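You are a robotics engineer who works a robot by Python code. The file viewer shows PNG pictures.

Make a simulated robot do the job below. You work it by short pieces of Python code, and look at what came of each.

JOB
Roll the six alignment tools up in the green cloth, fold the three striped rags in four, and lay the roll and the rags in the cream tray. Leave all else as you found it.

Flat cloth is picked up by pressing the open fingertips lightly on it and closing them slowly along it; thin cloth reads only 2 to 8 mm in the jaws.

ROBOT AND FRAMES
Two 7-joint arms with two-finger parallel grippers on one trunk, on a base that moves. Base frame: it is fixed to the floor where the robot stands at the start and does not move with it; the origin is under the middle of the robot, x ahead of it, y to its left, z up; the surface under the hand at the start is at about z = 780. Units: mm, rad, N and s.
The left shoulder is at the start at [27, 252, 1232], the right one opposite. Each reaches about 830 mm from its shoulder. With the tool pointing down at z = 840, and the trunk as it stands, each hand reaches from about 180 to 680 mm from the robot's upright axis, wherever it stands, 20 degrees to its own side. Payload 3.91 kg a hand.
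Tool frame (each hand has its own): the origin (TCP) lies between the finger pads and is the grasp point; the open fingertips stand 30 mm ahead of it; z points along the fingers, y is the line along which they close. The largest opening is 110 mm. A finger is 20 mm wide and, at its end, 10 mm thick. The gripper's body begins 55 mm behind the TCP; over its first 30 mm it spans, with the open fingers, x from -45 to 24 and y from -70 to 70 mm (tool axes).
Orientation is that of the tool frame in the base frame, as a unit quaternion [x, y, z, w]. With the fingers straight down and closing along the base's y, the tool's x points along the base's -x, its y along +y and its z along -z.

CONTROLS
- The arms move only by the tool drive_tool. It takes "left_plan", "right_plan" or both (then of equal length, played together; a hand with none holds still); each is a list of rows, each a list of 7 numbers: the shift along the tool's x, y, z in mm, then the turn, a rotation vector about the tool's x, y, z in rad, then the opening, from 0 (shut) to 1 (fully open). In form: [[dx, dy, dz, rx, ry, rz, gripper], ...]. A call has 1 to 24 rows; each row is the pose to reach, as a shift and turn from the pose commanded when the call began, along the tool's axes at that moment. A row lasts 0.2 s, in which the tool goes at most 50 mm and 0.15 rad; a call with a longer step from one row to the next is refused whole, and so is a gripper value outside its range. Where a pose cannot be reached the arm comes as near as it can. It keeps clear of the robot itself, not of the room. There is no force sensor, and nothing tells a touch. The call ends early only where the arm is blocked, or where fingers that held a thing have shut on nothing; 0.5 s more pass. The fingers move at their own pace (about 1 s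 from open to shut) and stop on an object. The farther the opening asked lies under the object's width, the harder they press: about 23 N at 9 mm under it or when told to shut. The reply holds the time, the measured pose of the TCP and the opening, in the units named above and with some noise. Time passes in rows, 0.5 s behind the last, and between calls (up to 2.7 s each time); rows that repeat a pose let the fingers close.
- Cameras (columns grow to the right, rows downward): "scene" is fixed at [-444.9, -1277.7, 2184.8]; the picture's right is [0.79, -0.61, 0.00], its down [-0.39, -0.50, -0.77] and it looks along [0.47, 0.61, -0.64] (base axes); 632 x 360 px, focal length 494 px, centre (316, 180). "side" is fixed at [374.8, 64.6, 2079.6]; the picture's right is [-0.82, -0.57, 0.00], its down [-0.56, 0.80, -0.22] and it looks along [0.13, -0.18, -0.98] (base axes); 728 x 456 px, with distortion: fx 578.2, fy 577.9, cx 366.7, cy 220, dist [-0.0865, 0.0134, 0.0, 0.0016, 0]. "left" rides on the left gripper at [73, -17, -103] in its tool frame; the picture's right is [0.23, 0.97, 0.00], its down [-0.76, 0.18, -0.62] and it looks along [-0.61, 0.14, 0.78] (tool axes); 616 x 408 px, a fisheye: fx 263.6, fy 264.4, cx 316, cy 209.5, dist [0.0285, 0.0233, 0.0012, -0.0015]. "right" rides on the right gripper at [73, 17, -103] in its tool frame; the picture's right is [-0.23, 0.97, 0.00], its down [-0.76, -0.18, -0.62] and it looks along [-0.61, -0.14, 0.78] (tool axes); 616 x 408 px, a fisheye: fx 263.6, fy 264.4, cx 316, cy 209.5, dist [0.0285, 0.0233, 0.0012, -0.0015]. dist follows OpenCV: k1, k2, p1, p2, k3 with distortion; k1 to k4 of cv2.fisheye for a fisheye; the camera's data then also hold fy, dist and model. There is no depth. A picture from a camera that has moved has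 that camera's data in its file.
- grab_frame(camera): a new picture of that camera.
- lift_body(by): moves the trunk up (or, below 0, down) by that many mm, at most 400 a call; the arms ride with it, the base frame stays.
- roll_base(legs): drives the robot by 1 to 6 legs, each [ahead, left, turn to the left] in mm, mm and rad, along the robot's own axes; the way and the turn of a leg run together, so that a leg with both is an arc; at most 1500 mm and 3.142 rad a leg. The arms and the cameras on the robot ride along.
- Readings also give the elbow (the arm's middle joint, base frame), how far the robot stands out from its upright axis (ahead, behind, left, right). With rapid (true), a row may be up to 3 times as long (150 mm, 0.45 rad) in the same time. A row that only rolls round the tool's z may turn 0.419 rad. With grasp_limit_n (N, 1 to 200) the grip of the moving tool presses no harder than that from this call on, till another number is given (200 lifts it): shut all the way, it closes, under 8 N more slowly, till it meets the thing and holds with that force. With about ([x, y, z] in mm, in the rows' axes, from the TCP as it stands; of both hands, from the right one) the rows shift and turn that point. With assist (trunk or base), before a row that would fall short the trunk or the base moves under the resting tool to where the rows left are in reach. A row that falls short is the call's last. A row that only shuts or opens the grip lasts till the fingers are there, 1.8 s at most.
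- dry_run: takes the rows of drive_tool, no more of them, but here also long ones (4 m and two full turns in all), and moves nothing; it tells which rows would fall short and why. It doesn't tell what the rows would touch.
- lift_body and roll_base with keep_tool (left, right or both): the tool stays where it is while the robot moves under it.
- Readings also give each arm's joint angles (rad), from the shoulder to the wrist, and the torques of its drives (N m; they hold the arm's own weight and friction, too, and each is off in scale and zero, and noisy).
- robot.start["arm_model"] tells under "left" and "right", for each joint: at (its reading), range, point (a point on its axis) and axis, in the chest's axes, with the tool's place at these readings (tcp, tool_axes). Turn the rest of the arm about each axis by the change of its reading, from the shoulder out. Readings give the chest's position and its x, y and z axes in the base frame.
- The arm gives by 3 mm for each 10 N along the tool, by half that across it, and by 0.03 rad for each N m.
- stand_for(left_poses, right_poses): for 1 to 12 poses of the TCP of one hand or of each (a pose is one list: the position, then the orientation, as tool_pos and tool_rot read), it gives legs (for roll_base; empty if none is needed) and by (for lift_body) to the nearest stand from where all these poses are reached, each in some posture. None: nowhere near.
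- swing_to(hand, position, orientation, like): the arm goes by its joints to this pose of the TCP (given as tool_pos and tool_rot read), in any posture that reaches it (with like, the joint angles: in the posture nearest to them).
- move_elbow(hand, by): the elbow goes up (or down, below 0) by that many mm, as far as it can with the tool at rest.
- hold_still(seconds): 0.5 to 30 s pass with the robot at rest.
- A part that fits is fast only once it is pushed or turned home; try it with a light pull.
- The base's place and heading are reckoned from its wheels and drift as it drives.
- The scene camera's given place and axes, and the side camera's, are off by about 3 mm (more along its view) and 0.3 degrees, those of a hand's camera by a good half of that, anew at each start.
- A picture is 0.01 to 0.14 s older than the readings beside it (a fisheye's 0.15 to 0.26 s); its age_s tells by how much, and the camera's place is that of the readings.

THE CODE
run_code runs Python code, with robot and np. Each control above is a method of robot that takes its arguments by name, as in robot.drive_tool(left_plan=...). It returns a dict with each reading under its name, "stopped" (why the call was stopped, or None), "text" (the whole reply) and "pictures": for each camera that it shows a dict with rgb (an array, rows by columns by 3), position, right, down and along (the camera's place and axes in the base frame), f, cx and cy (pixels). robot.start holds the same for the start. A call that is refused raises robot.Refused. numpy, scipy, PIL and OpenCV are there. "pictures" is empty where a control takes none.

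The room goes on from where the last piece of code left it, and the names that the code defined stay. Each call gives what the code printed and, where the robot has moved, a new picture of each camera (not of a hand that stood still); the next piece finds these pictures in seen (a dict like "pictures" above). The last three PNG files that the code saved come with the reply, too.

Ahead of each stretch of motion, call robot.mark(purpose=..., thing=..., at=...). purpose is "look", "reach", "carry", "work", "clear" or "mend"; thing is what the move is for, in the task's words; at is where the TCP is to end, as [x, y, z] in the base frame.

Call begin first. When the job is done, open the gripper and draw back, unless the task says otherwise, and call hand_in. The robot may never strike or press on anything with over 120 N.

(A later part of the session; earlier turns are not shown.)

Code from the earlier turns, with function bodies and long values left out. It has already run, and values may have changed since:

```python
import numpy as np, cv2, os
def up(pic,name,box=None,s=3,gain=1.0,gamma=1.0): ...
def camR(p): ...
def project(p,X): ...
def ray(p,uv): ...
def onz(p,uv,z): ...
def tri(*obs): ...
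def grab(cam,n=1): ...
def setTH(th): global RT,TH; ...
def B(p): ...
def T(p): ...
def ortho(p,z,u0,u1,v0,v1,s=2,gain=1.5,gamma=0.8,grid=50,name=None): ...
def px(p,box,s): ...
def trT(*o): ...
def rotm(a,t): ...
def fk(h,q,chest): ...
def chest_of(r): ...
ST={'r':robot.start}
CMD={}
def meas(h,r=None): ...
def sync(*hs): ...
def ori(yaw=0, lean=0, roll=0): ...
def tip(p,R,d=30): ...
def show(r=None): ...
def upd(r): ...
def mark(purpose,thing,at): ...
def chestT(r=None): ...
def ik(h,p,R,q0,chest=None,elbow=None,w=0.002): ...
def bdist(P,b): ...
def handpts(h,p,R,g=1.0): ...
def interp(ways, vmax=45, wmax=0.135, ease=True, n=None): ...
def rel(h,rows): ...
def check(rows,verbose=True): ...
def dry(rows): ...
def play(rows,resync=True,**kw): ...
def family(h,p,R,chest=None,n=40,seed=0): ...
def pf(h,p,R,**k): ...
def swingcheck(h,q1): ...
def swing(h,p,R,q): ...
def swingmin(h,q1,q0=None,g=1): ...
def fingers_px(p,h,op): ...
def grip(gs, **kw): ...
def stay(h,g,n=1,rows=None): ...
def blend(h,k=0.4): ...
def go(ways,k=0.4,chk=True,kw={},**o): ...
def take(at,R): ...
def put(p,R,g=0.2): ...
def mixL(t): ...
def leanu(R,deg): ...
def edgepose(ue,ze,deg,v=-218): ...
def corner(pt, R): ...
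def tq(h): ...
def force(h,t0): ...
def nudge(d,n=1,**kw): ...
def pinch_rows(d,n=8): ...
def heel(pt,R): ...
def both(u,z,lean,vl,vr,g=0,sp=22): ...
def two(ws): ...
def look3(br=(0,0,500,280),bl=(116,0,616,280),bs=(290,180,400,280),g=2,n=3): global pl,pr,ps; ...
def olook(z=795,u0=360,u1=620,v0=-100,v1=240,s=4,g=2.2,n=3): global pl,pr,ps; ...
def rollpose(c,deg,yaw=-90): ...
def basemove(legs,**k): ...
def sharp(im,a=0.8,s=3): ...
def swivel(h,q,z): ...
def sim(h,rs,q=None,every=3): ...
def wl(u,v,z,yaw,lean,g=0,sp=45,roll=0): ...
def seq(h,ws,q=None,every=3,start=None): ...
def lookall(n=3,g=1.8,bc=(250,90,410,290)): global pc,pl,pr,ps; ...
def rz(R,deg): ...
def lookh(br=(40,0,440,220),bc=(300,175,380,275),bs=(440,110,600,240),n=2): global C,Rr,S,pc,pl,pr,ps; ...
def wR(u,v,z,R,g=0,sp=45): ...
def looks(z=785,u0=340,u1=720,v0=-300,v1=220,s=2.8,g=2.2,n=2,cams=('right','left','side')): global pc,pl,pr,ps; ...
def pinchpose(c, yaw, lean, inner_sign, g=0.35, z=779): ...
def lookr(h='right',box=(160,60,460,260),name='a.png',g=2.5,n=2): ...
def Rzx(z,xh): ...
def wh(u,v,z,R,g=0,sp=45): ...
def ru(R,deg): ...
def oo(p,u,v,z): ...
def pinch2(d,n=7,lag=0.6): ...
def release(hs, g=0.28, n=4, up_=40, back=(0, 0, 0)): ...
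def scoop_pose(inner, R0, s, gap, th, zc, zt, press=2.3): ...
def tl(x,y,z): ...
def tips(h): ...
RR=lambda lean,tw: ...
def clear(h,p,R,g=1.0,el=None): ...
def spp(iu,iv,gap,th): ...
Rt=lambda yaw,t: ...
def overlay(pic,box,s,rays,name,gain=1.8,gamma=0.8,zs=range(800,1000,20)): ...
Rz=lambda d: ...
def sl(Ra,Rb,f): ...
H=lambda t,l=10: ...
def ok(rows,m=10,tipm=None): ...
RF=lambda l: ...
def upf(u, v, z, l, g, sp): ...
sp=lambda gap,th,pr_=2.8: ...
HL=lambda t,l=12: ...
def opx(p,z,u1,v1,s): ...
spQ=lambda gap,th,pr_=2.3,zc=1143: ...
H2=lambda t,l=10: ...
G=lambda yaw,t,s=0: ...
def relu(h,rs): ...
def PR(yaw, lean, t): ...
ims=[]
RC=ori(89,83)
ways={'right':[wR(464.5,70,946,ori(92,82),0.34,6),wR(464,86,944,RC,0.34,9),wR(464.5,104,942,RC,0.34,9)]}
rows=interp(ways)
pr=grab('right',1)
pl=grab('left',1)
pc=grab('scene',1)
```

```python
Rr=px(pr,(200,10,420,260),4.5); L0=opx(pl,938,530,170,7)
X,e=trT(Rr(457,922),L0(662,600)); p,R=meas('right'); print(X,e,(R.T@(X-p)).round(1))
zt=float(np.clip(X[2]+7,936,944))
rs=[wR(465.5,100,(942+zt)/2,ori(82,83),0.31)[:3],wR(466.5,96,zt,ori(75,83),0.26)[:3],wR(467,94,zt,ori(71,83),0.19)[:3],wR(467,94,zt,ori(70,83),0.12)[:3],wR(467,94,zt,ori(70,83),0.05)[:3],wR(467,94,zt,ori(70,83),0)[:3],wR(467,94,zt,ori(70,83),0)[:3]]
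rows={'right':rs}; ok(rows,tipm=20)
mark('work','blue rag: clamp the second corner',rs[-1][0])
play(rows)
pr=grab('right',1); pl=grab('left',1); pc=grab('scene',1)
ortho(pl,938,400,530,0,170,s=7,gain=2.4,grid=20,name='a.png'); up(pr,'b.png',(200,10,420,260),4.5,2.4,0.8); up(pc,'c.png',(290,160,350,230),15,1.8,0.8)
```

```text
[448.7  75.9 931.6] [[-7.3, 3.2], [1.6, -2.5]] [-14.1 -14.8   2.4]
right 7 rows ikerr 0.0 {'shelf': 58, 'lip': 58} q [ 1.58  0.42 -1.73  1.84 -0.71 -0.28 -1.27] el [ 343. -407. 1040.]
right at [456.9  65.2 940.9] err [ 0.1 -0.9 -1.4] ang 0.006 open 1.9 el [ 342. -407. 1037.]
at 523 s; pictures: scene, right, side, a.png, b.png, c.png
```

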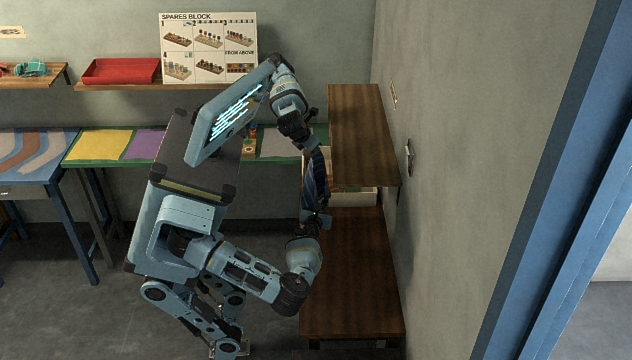

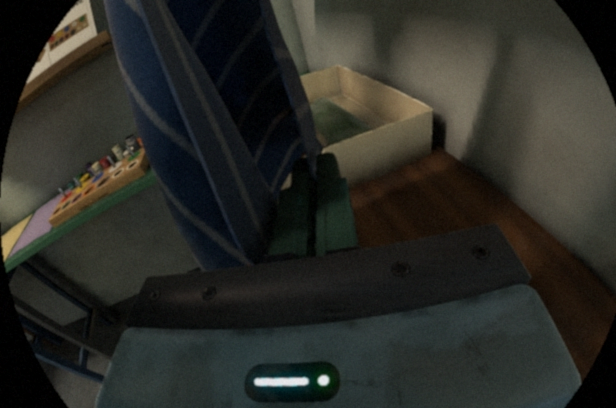

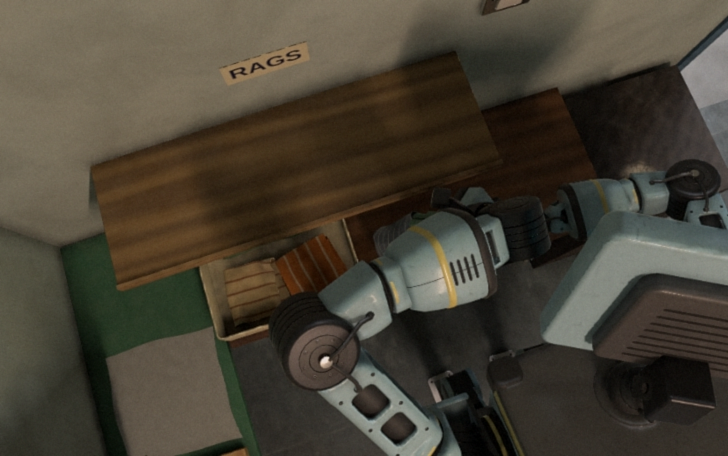

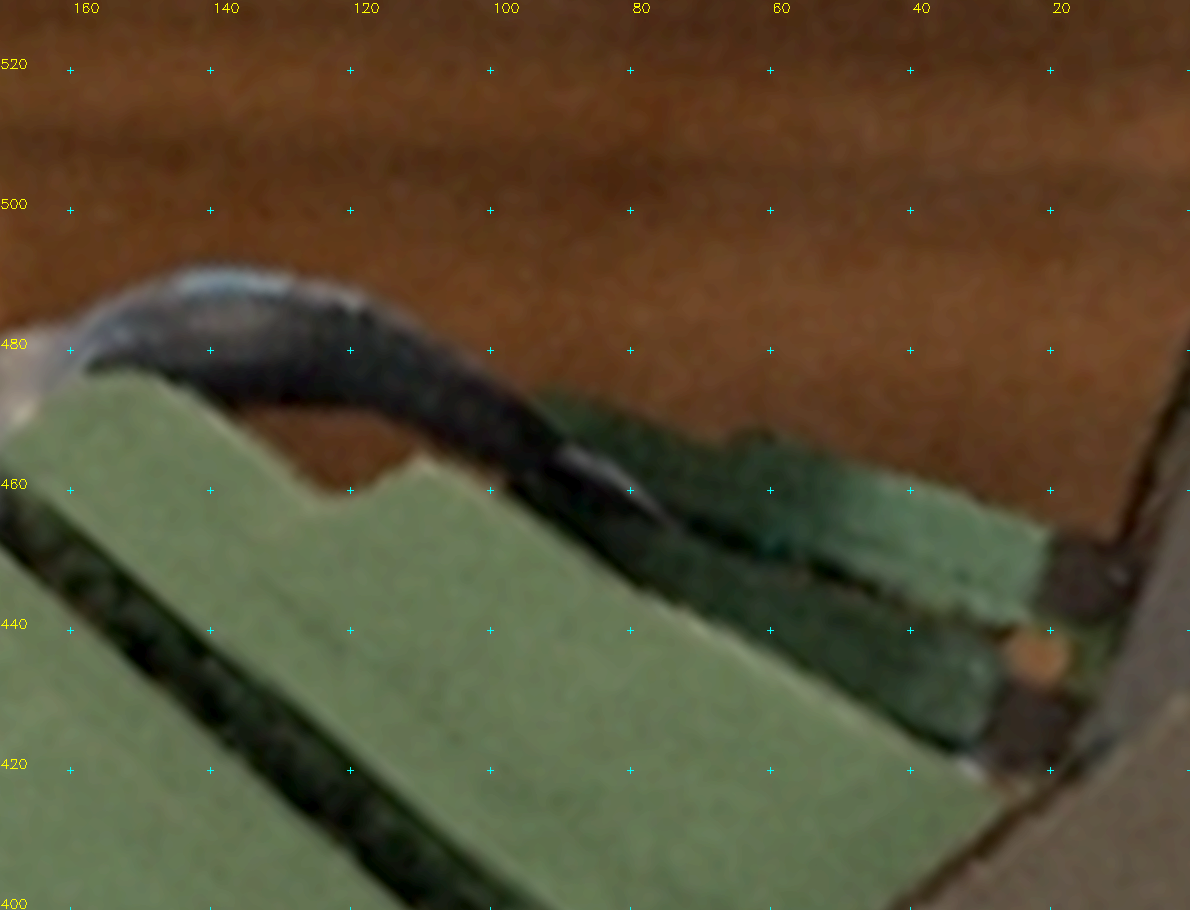

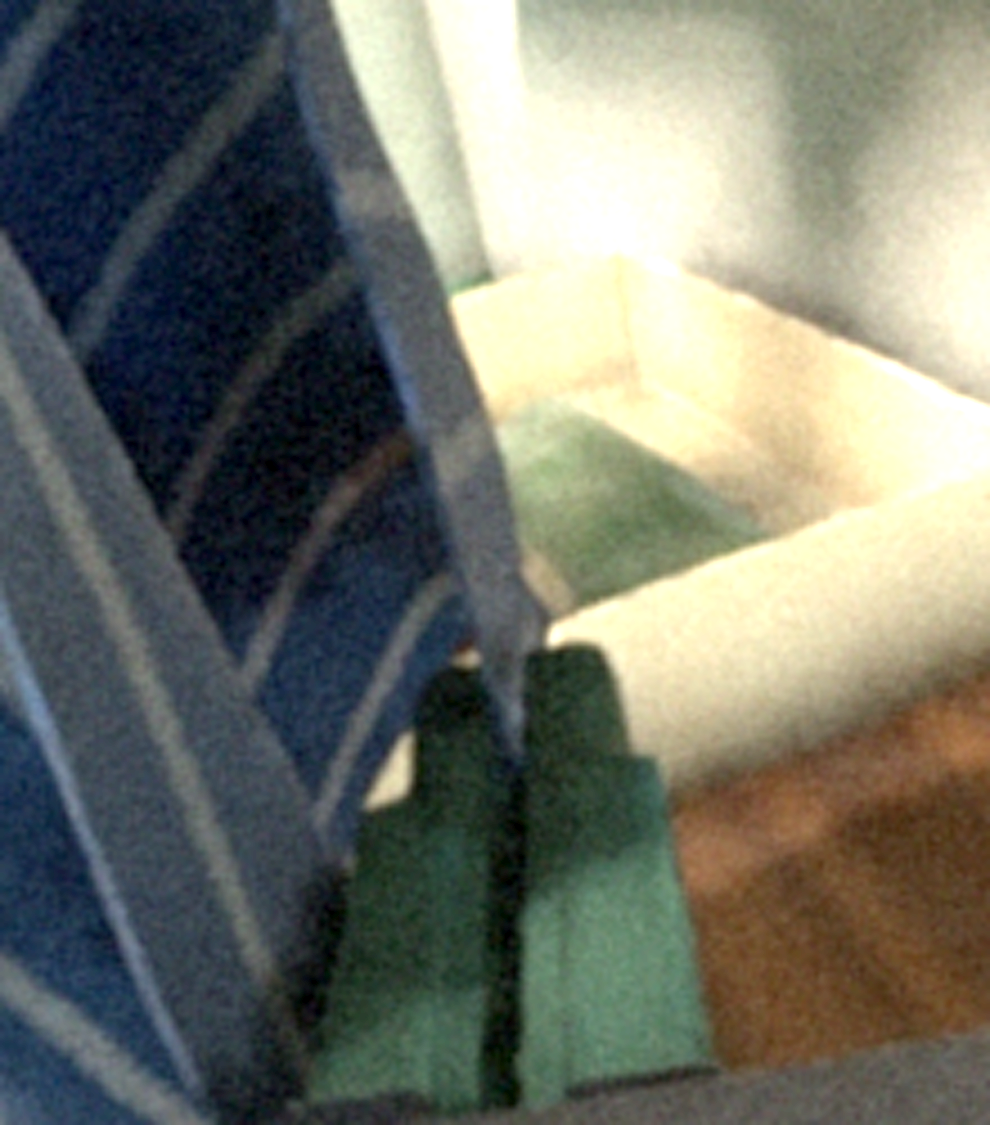

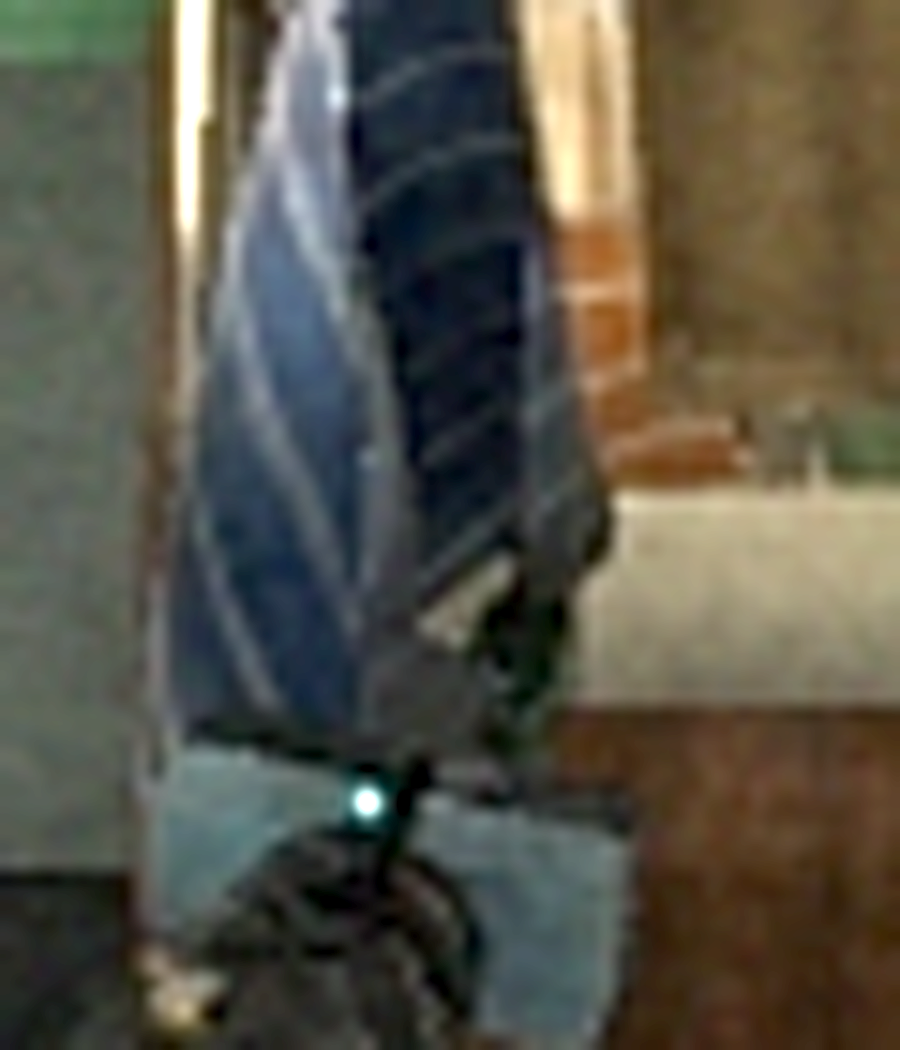

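```python
sync()
HLb=lambda t,l=32: ru(ori(0,l),t)
La=CMD['left'][1]; Ra=CMD['right'][1]; LE=HLb(-15); RE=ru(ori(172,-2),0)
ways={'left':[wR(425,20,1150,sl(La,LE,0.4),0,35),wR(410,-110,1135,sl(La,LE,0.75),0,35),wR(400,-205,1095,LE,0,35),wR(397,-250,1056,LE,0,28)],
      'right':[wR(490,-35,955,ori(98,72),0,35),wR(535,-175,985,ori(125,50),0,35),wR(585,-250,1035,ori(153,22),0,35),wR(611,-272,1056,RE,0,28)]}
rows=interp(ways,wmax=0.125); res=check(rows); print(len(rows['left'])); r=dry(rows)
print([round(np.linalg.norm(a[0]+30*a[1][:,2]-b[0]-30*b[1][:,2])) for a,b in zip(rows['left'],rows['right'])])
qr=sim('right',rows['right'],every=2); ql=sim('left',rows['left'],every=4)
```

```text
left 20 rows ikerr 0.0 {'shelf': 44, 'lip': 41} q [ 2.43 -0.25 -1.67  1.69 -1.79  1.31  2.11] el [ 342.   94. 1300.]
right 20 rows ikerr 0.0 {'shelf': 55, 'wall': -2, 'lip': 55} q [ 2.26  0.53 -1.72  1.22 -1.37  1.62 -2.33] el [ 347. -440. 1246.]
20
left hand would fall short: row 19 (row 19: the arm would meet the robot's body; short by 12.0 mm and 0.0 rad; another posture of the arm reaches the last pose; with assist the robot looks for a place from which the rows are in reach)
[221, 218, 216, 214, 212, 211, 210, 209, 207, 205, 202, 199, 198, 198, 199, 201, 205, 209, 213, 215]
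   0 [461.  49. 943.] [ 1.56  0.47 -1.68  1.84 -0.75 -0.15 -1.25] [ 335. -423. 1037.] 0.0
   2 [477. -12. 953.] [ 1.54  0.6  -1.51  1.74 -0.68  0.38 -1.34] [ 318. -462. 1044.] 0.0
   4 [496. -70. 966.] [ 1.63  0.65 -1.48  1.58 -0.63  0.8  -1.42] [ 321. -475. 1072.] 0.0
   6 [ 519. -130.  981.] [ 1.75  0.63 -1.5   1.38 -0.65  1.19 -1.49] [ 333. -472. 1105.] 0.0
   8 [ 541. -182.  998.] [ 1.87  0.57 -1.54  1.16 -0.72  1.51 -1.61] [ 348. -454. 1136.] 0.0
   10 [ 561. -214. 1018.] [ 1.97  0.48 -1.59  0.97 -0.82  1.73 -1.77] [ 363. -426. 1163.] 0.0
   12 [ 580. -238. 1042.] [ 2.07  0.4  -1.64  0.84 -0.96  1.85 -1.97] [ 371. -402. 1191.] 0.0
   14 [ 594. -254. 1061.] [ 2.14  0.38 -1.69  0.84 -1.09  1.86 -2.15] [ 371. -395. 1215.] 0.0
   16 [ 603. -265. 1074.] [ 2.2   0.42 -1.71  0.97 -1.21  1.78 -2.25] [ 363. -408. 1232.] 0.0
   18 [ 609. -271. 1084.] [ 2.25  0.5  -1.72  1.16 -1.34  1.66 -2.32] [ 351. -433. 1244.] 0.0
   19 [ 610. -272. 1086.] [ 2.26  0.53 -1.72  1.22 -1.37  1.62 -2.33] [ 347. -440. 1246.] 0.0
  min {'wall': -2}
   0 [ 419.  109. 1176.] [ 2.68  0.46 -1.77  2.08 -1.42  1.85  2.05] [ 299.  328. 1362.] 0.0
   4 [ 410.    8. 1175.] [ 2.64  0.31 -1.65  2.03 -1.45  1.69  2.05] [ 318.  277. 1364.] 0.0
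   8 [ 396.  -95. 1163.] [ 2.58  0.11 -1.59  1.93 -1.54  1.54  2.06] [ 333.  212. 1355.] 0.0
   12 [ 387. -168. 1138.] [ 2.52 -0.03 -1.59  1.87 -1.67  1.4   2.06] [ 343.  167. 1335.] 0.0
   16 [ 382. -220. 1104.] [ 2.46 -0.17 -1.64  1.76 -1.75  1.33  2.09] [ 344.  120. 1314.] 0.0
   19 [ 381. -243. 1081.] [ 2.43 -0.25 -1.67  1.69 -1.79  1.31  2.11] [ 342.   94. 1300.] 0.0
  min {'shelf': 44, 'lip': 41}
at 523 s; pictures: scene, side
```

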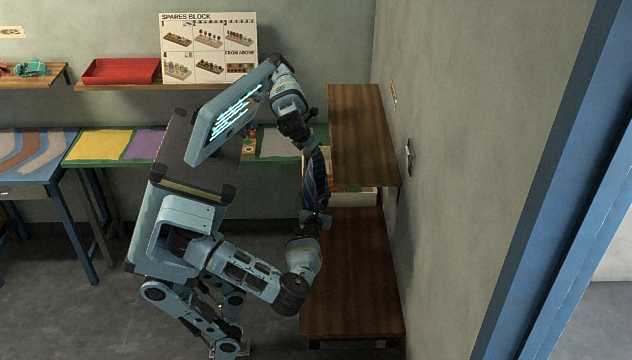

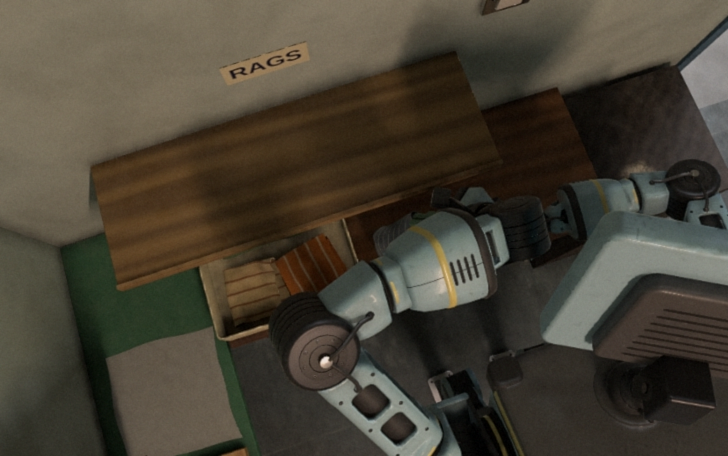

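```python
LE=HLb(-14,30); RE=ru(ori(172,-3),0)
ways={'left':[wR(425,20,1150,sl(La,LE,0.4),0,35),wR(412,-105,1135,sl(La,LE,0.75),0,35),wR(403,-192,1095,LE,0,35),wR(400,-232,1056,LE,0,28)],
      'right':[wR(490,-35,955,ru(ori(100,0),70),0,35),wR(540,-170,985,ru(ori(128,0),46),0,35),wR(588,-240,1035,ru(ori(155,0),20),0,35),wR(615,-255,1056,RE,0,28)]}
rows=interp(ways,wmax=0.125); print(len(rows['left']))
print([round(np.linalg.norm(a[0]+30*a[1][:,2]-b[0]-30*b[1][:,2])) for a,b in zip(rows['left'],rows['right'])])
ok(rows,tipm=20)
mark('work','blue rag: spread it between both hands',rows['left'][-1][0])
play(rows)
robot.hold_still(seconds=1.0)
pr=grab('right',1); pl=grab('left',1); ps=grab('side',1); pc=grab('scene',1)
up(pl,'a.png',None,2,2.0,0.8); up(pr,'b.png',None,2,2.0,0.8); up(pc,'c.png',(270,190,420,350),6,1.5,0.8)
```

```text
20
[221, 218, 216, 214, 212, 211, 210, 210, 209, 208, 205, 202, 200, 199, 200, 201, 204, 208, 213, 216]
left 20 rows ikerr 0.0 {'shelf': 44, 'lip': 41} q [ 2.42 -0.2  -1.67  1.72 -1.76  1.31  2.07] el [ 348.  111. 1300.]
right 20 rows ikerr 0.0 {'shelf': 53, 'wall': 48, 'lip': 53} q [ 2.28  0.49 -1.76  1.21 -1.35  1.58 -2.31] el [ 350. -428. 1253.]
left at [ 384.9 -225.9 1082.6] err [-0.1 -0.2  1.4] ang 0.006 open 2.1 el [ 355.  113. 1287.]
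right at [ 613.8 -254.  1087.3] err [0.3 0.8 1.3] ang 0.000 open 1.9 el [ 352. -429. 1246.]
at 529 s; pictures: scene, right, left, side, a.png, b.png, c.png
```

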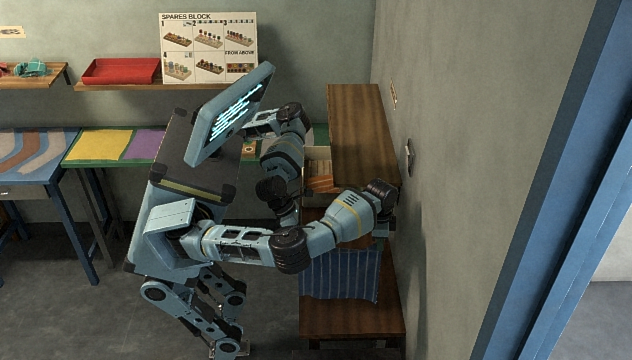

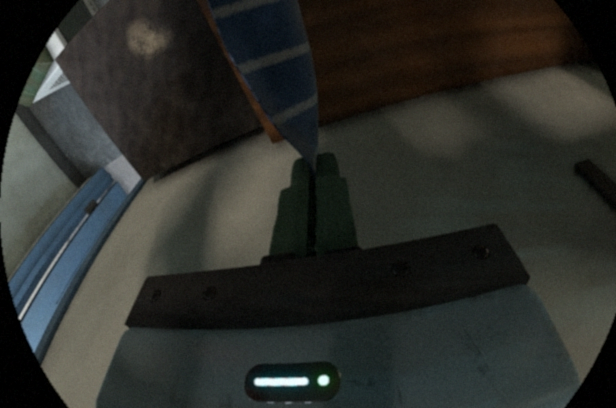

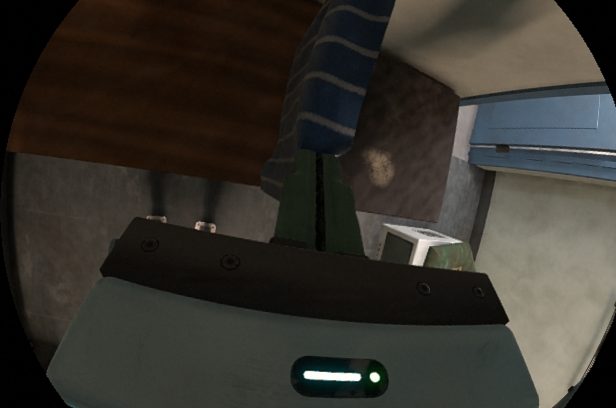

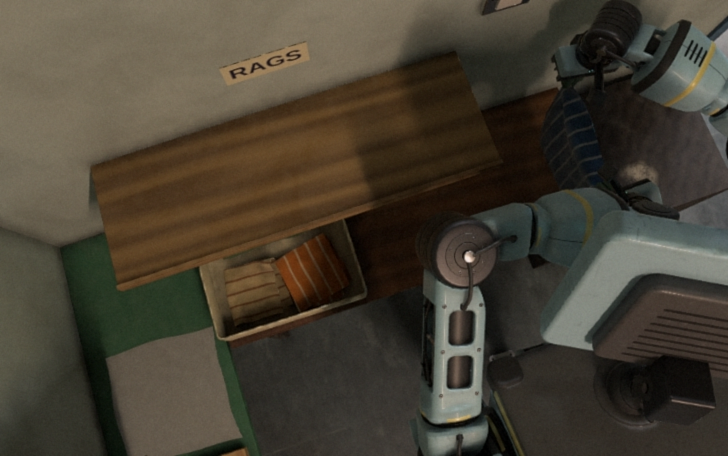

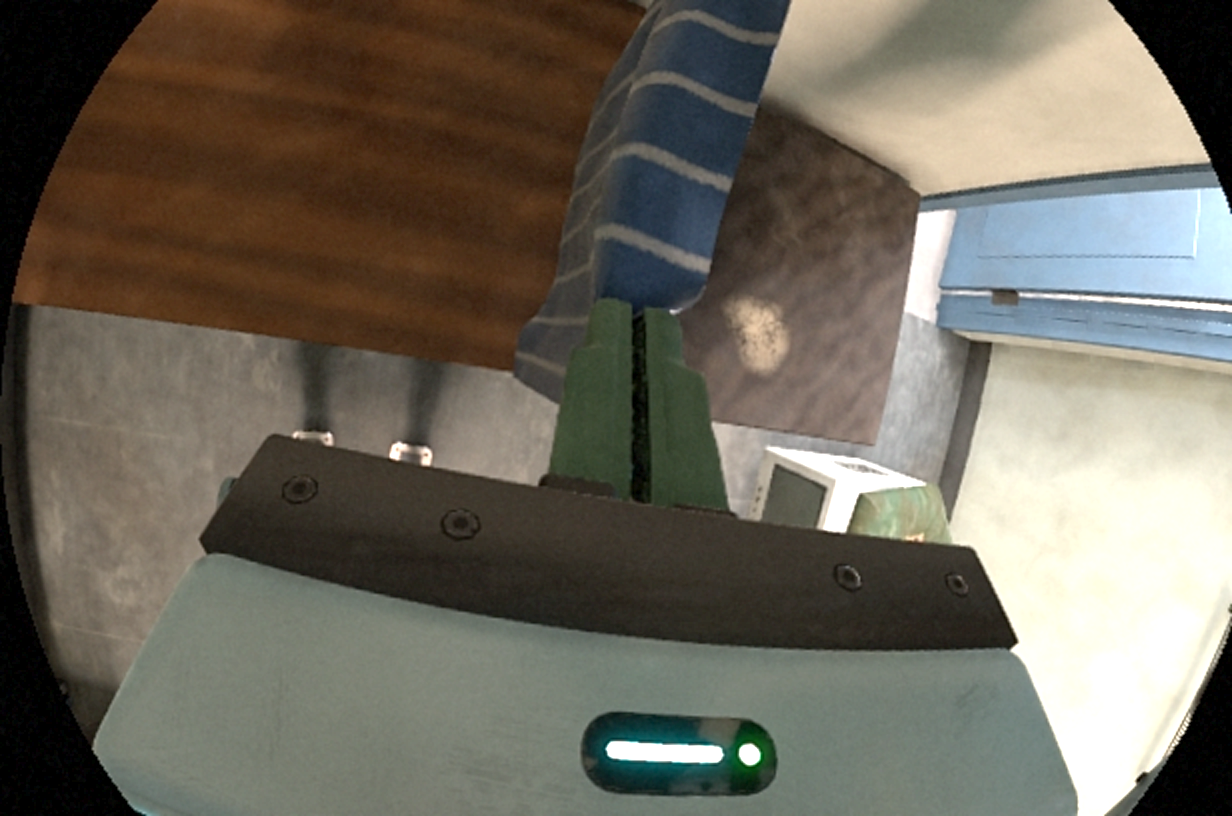

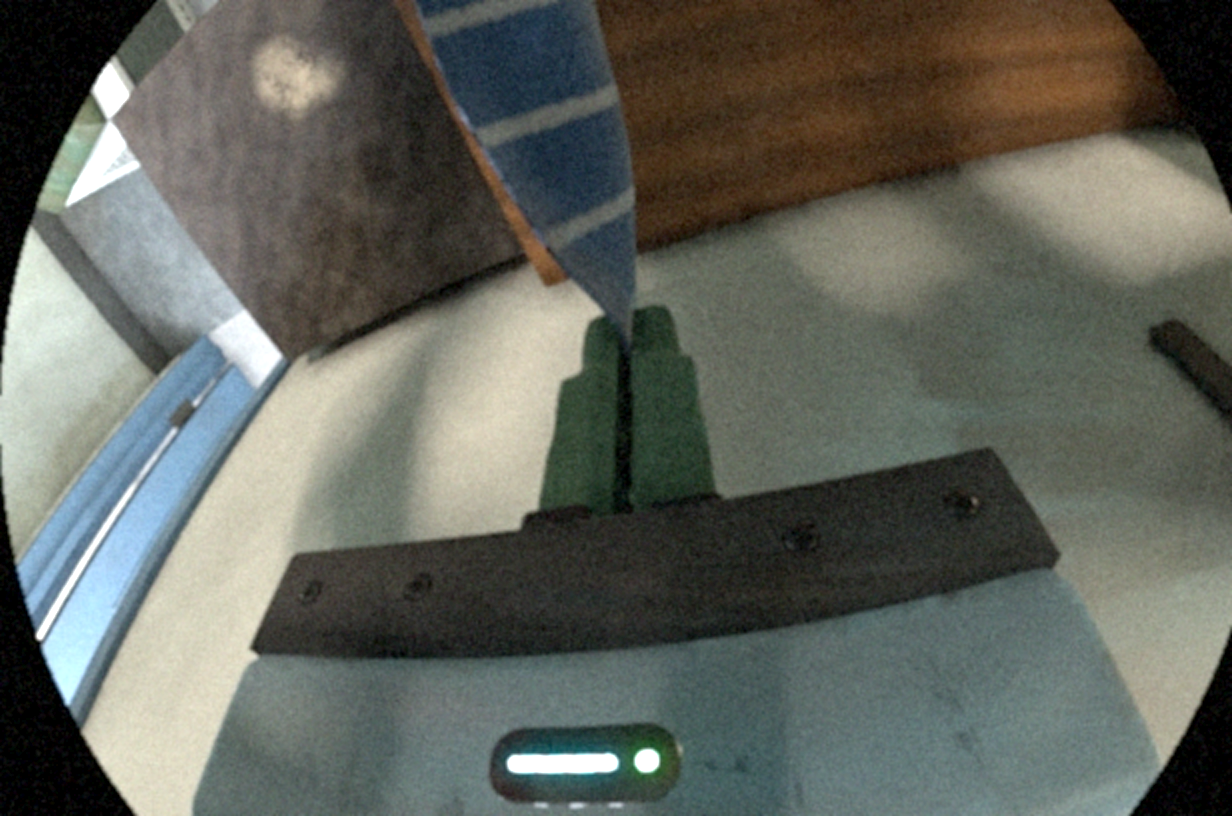

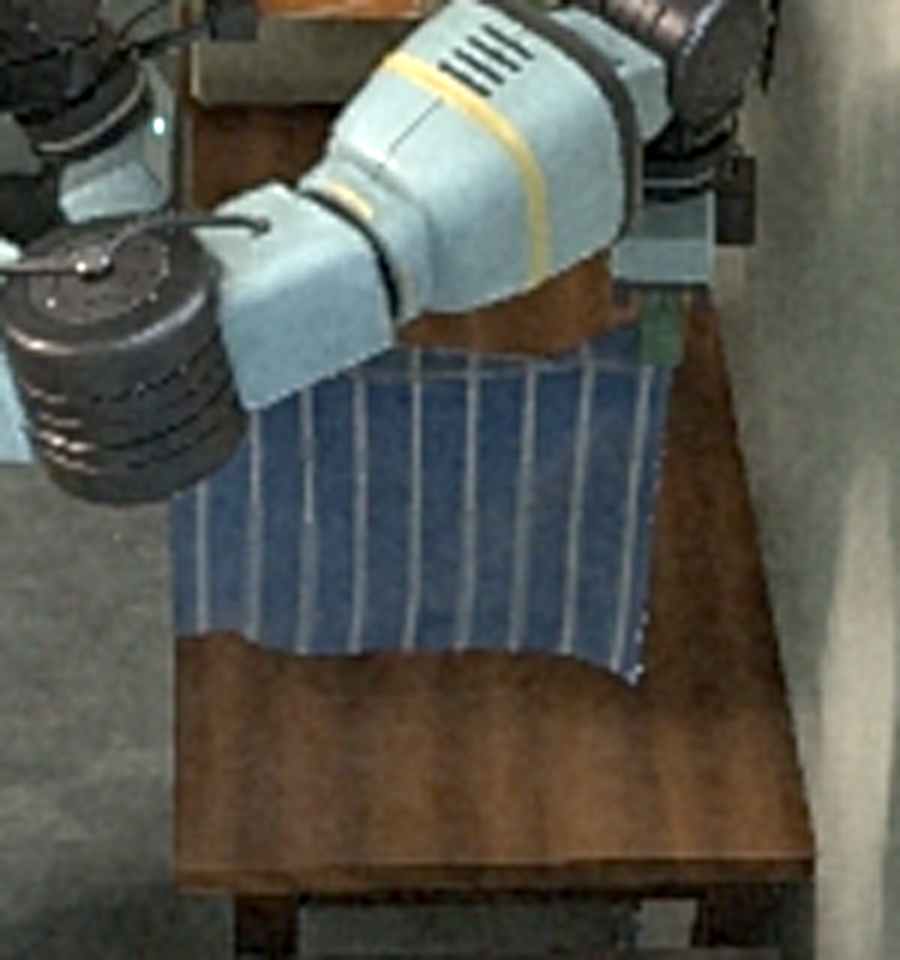

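```python
sync()
HR=lambda t,l=3: ru(leanu(ori(172,0),l),t)
ways={'left':[wR(408,-218,1024,HLb(-15,30),0,30),wR(412,-150,960,HLb(-17,30),0,38),wR(412,-68,885,HLb(-19,30),0,38),wR(412,8,834,HLb(-20,30),0,35),wR(412,68,829,HLb(-20,30),0,25)],
      'right':[wR(626,-238,1024,HR(0),0,30),wR(631,-166,960,HR(4),0,38),wR(631,-80,885,HR(14),0,38),wR(631,0,834,HR(25),0,35),wR(631,62,829,HR(32),0,25)]}
back={'left':[wR(412,25,856,HLb(-12,30),0,28),wR(412,-35,860,HLb(0,30),0,30),wR(412,-100,828,HLb(12,30),0,28),wR(412,-129,801,HLb(18,30),0,18)],
      'right':[wR(631,20,854,HR(35),0,28),wR(631,-37,860,HR(38),0,30),wR(631,-100,828,HR(42),0,28),wR(631,-129,801,HR(43),0,18)]}
ok(interp({h:ways[h]+back[h] for h in ways}))
rows=interp(ways); ok(rows,tipm=20)
mark('work','blue rag: lay it flat on the table',rows['left'][-1][0])
play(rows)
looks(784,340,720,-260,140,s=2.6,g=2.2,cams=('scene','left','side'))
```

```text
left 22 rows ikerr 0.0 {'shelf': 42, 'table': 58, 'lip': 39, 'tips': 13} q [ 1.93 -0.33 -2.1   1.55 -2.01  1.53  1.93] el [ 361.   74. 1135.]
right 22 rows ikerr 0.0 {'shelf': 28, 'wall': 32, 'table': 33, 'brk': 11, 'lip': 38, 'tips': 14} q [ 1.56  0.4  -1.38  0.91 -1.16  1.01 -2.77] el [ 347. -400. 1041.]
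left 13 rows ikerr 0.0 {'shelf': 49, 'lip': 45, 'tips': 41} q [ 2.05  0.68 -2.28  2.35 -2.76  0.99  2.26] el [ 332.  396. 1167.]
right 13 rows ikerr 0.0 {'shelf': 29, 'wall': 32, 'brk': 11, 'lip': 39, 'tips': 43} q [ 1.71 -0.14 -1.54  0.53 -1.31  1.01 -2.48] el [ 369. -222. 1081.]
left at [397.3  77.2 854.3] err [0.3 0.4 0.9] ang 0.008 open 2.1 el [ 316.  415. 1134.]
right at [629.1  45.6 853.2] err [-0.4 -0.5 -1.2] ang 0.003 open 1.9 el [ 369. -223. 1081.]
at 532 s; pictures: scene, right, left, side, a.png, b.png, c.png
```

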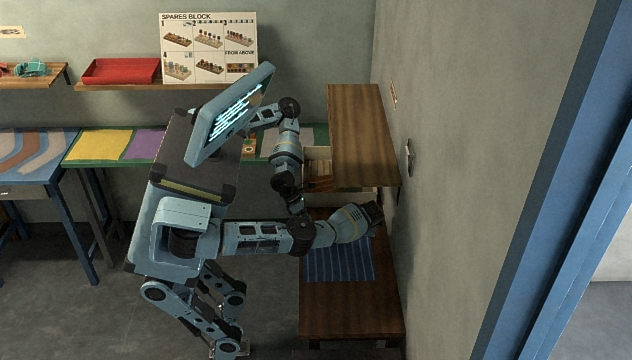

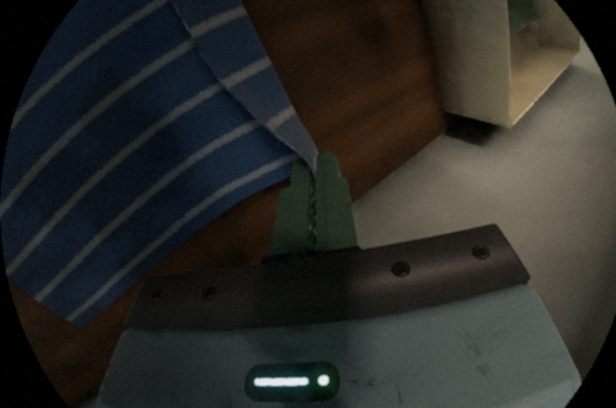

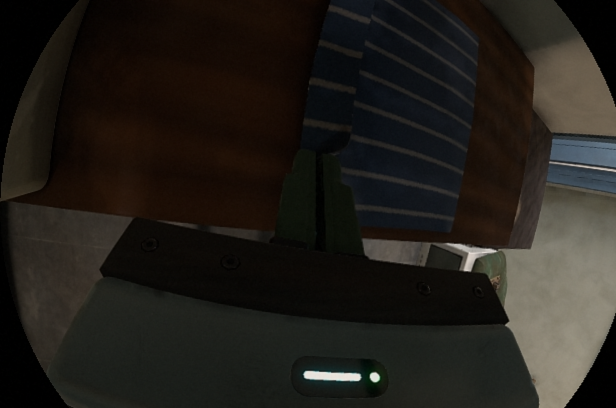

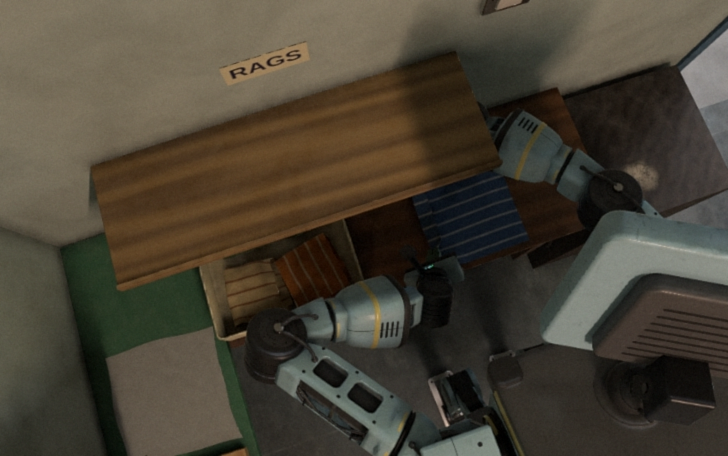

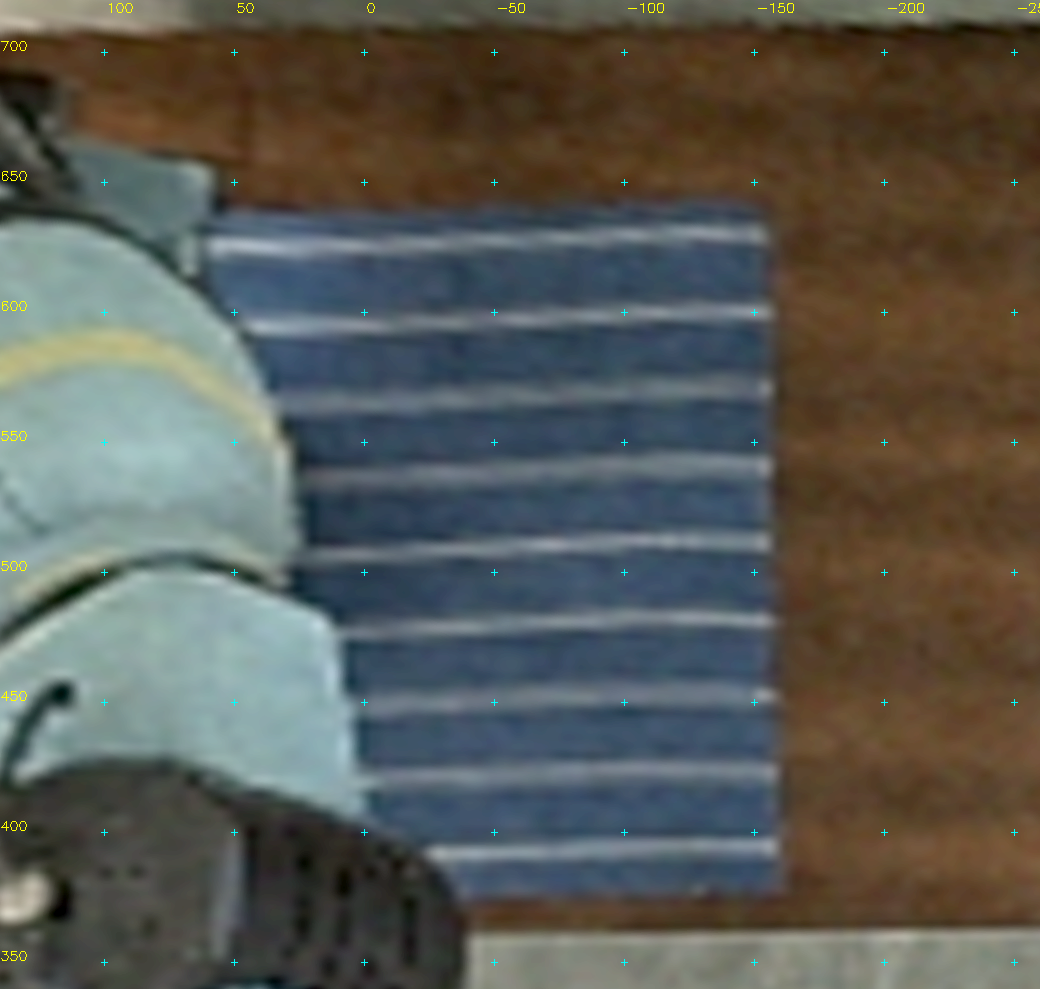

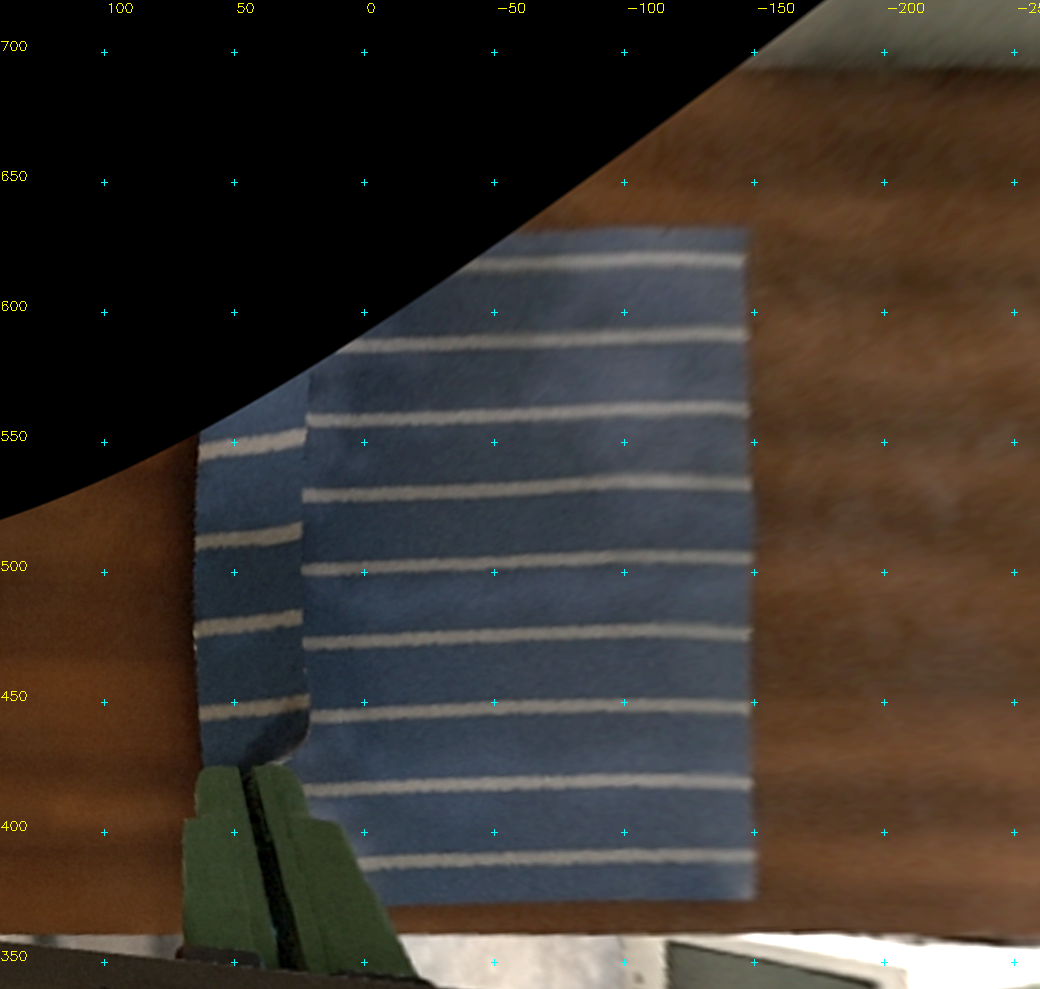

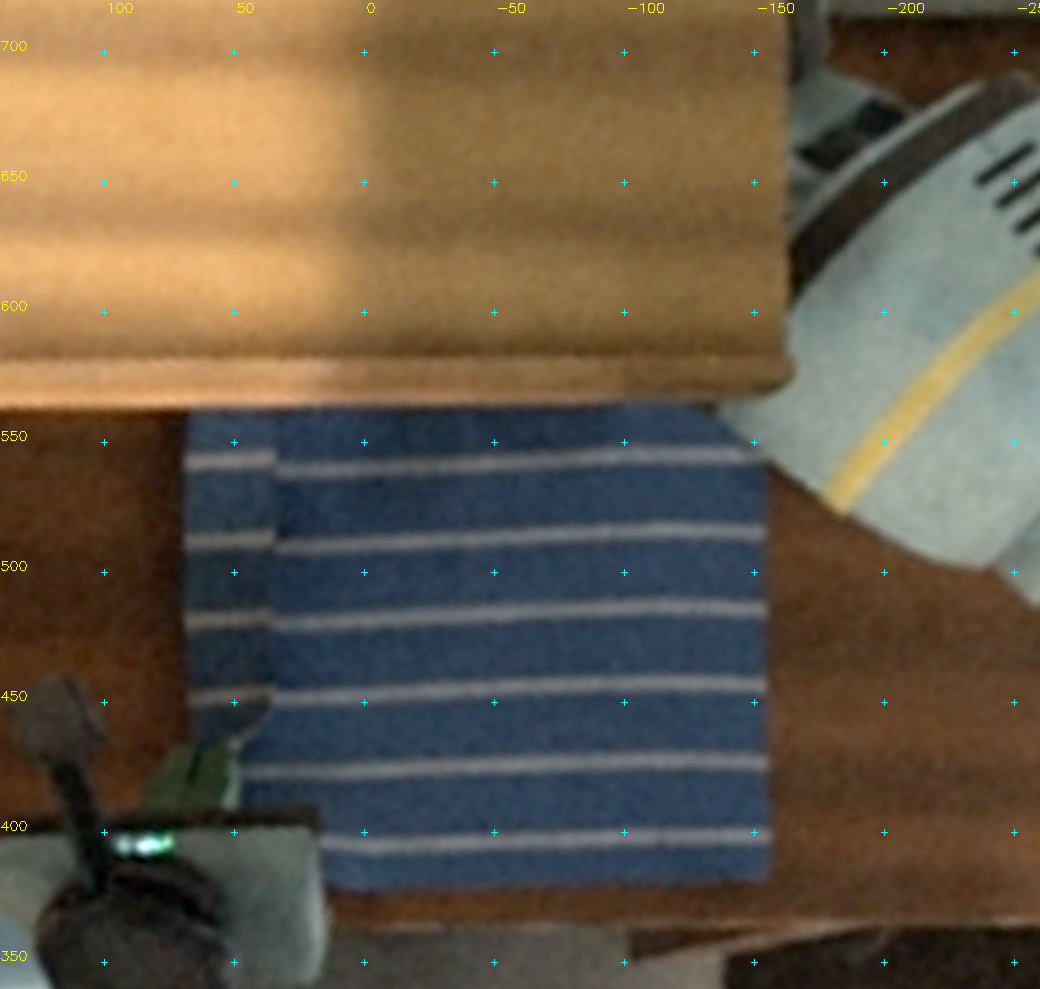

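```python
sync()
back={'left':[wR(412,25,856,HLb(-12,30),0,28),wR(412,-33,860,HLb(0,30),0,30),wR(413,-94,828,HLb(12,30),0,28),wR(413,-121,802,HLb(18,30),0,18)],
      'right':[wR(630,20,854,HR(35),0,28),wR(630,-37,860,HR(38),0,30),wR(631,-98,828,HR(42),0,28),wR(632,-126,801,HR(43),0,18)]}
rows=interp(back); ok(rows,tipm=10)
mark('work','blue rag: first fold',rows['left'][-1][0])
play(rows)
looks(786,340,720,-220,60,s=3,g=2.4,cams=('scene','left','right'))
```

```text
left 10 rows ikerr 0.0 {'shelf': 33, 'table': 58, 'lip': 32, 'tips': 14} q [ 1.86 -0.27 -2.04  1.58 -2.1   1.61  1.9 ] el [ 366.   92. 1115.]
right 10 rows ikerr 0.0 {'shelf': 37, 'wall': 31, 'table': 33, 'brk': 16, 'lip': 47, 'tips': 14} q [ 1.56  0.39 -1.39  0.9  -1.15  1.   -2.77] el [ 348. -397. 1041.]
left at [ 398.3 -129.8  827.9] err [ 0.3 -0.8  1.2] ang 0.004 open 2.1 el [ 366.   91. 1119.]
right at [ 630.8 -146.3  822.9] err [ 0.4  0.1 -0. ] ang 0.005 open 1.9 el [ 348. -395. 1040.]
at 535 s; pictures: scene, right, left, side, a.png, b.png, c.png
```

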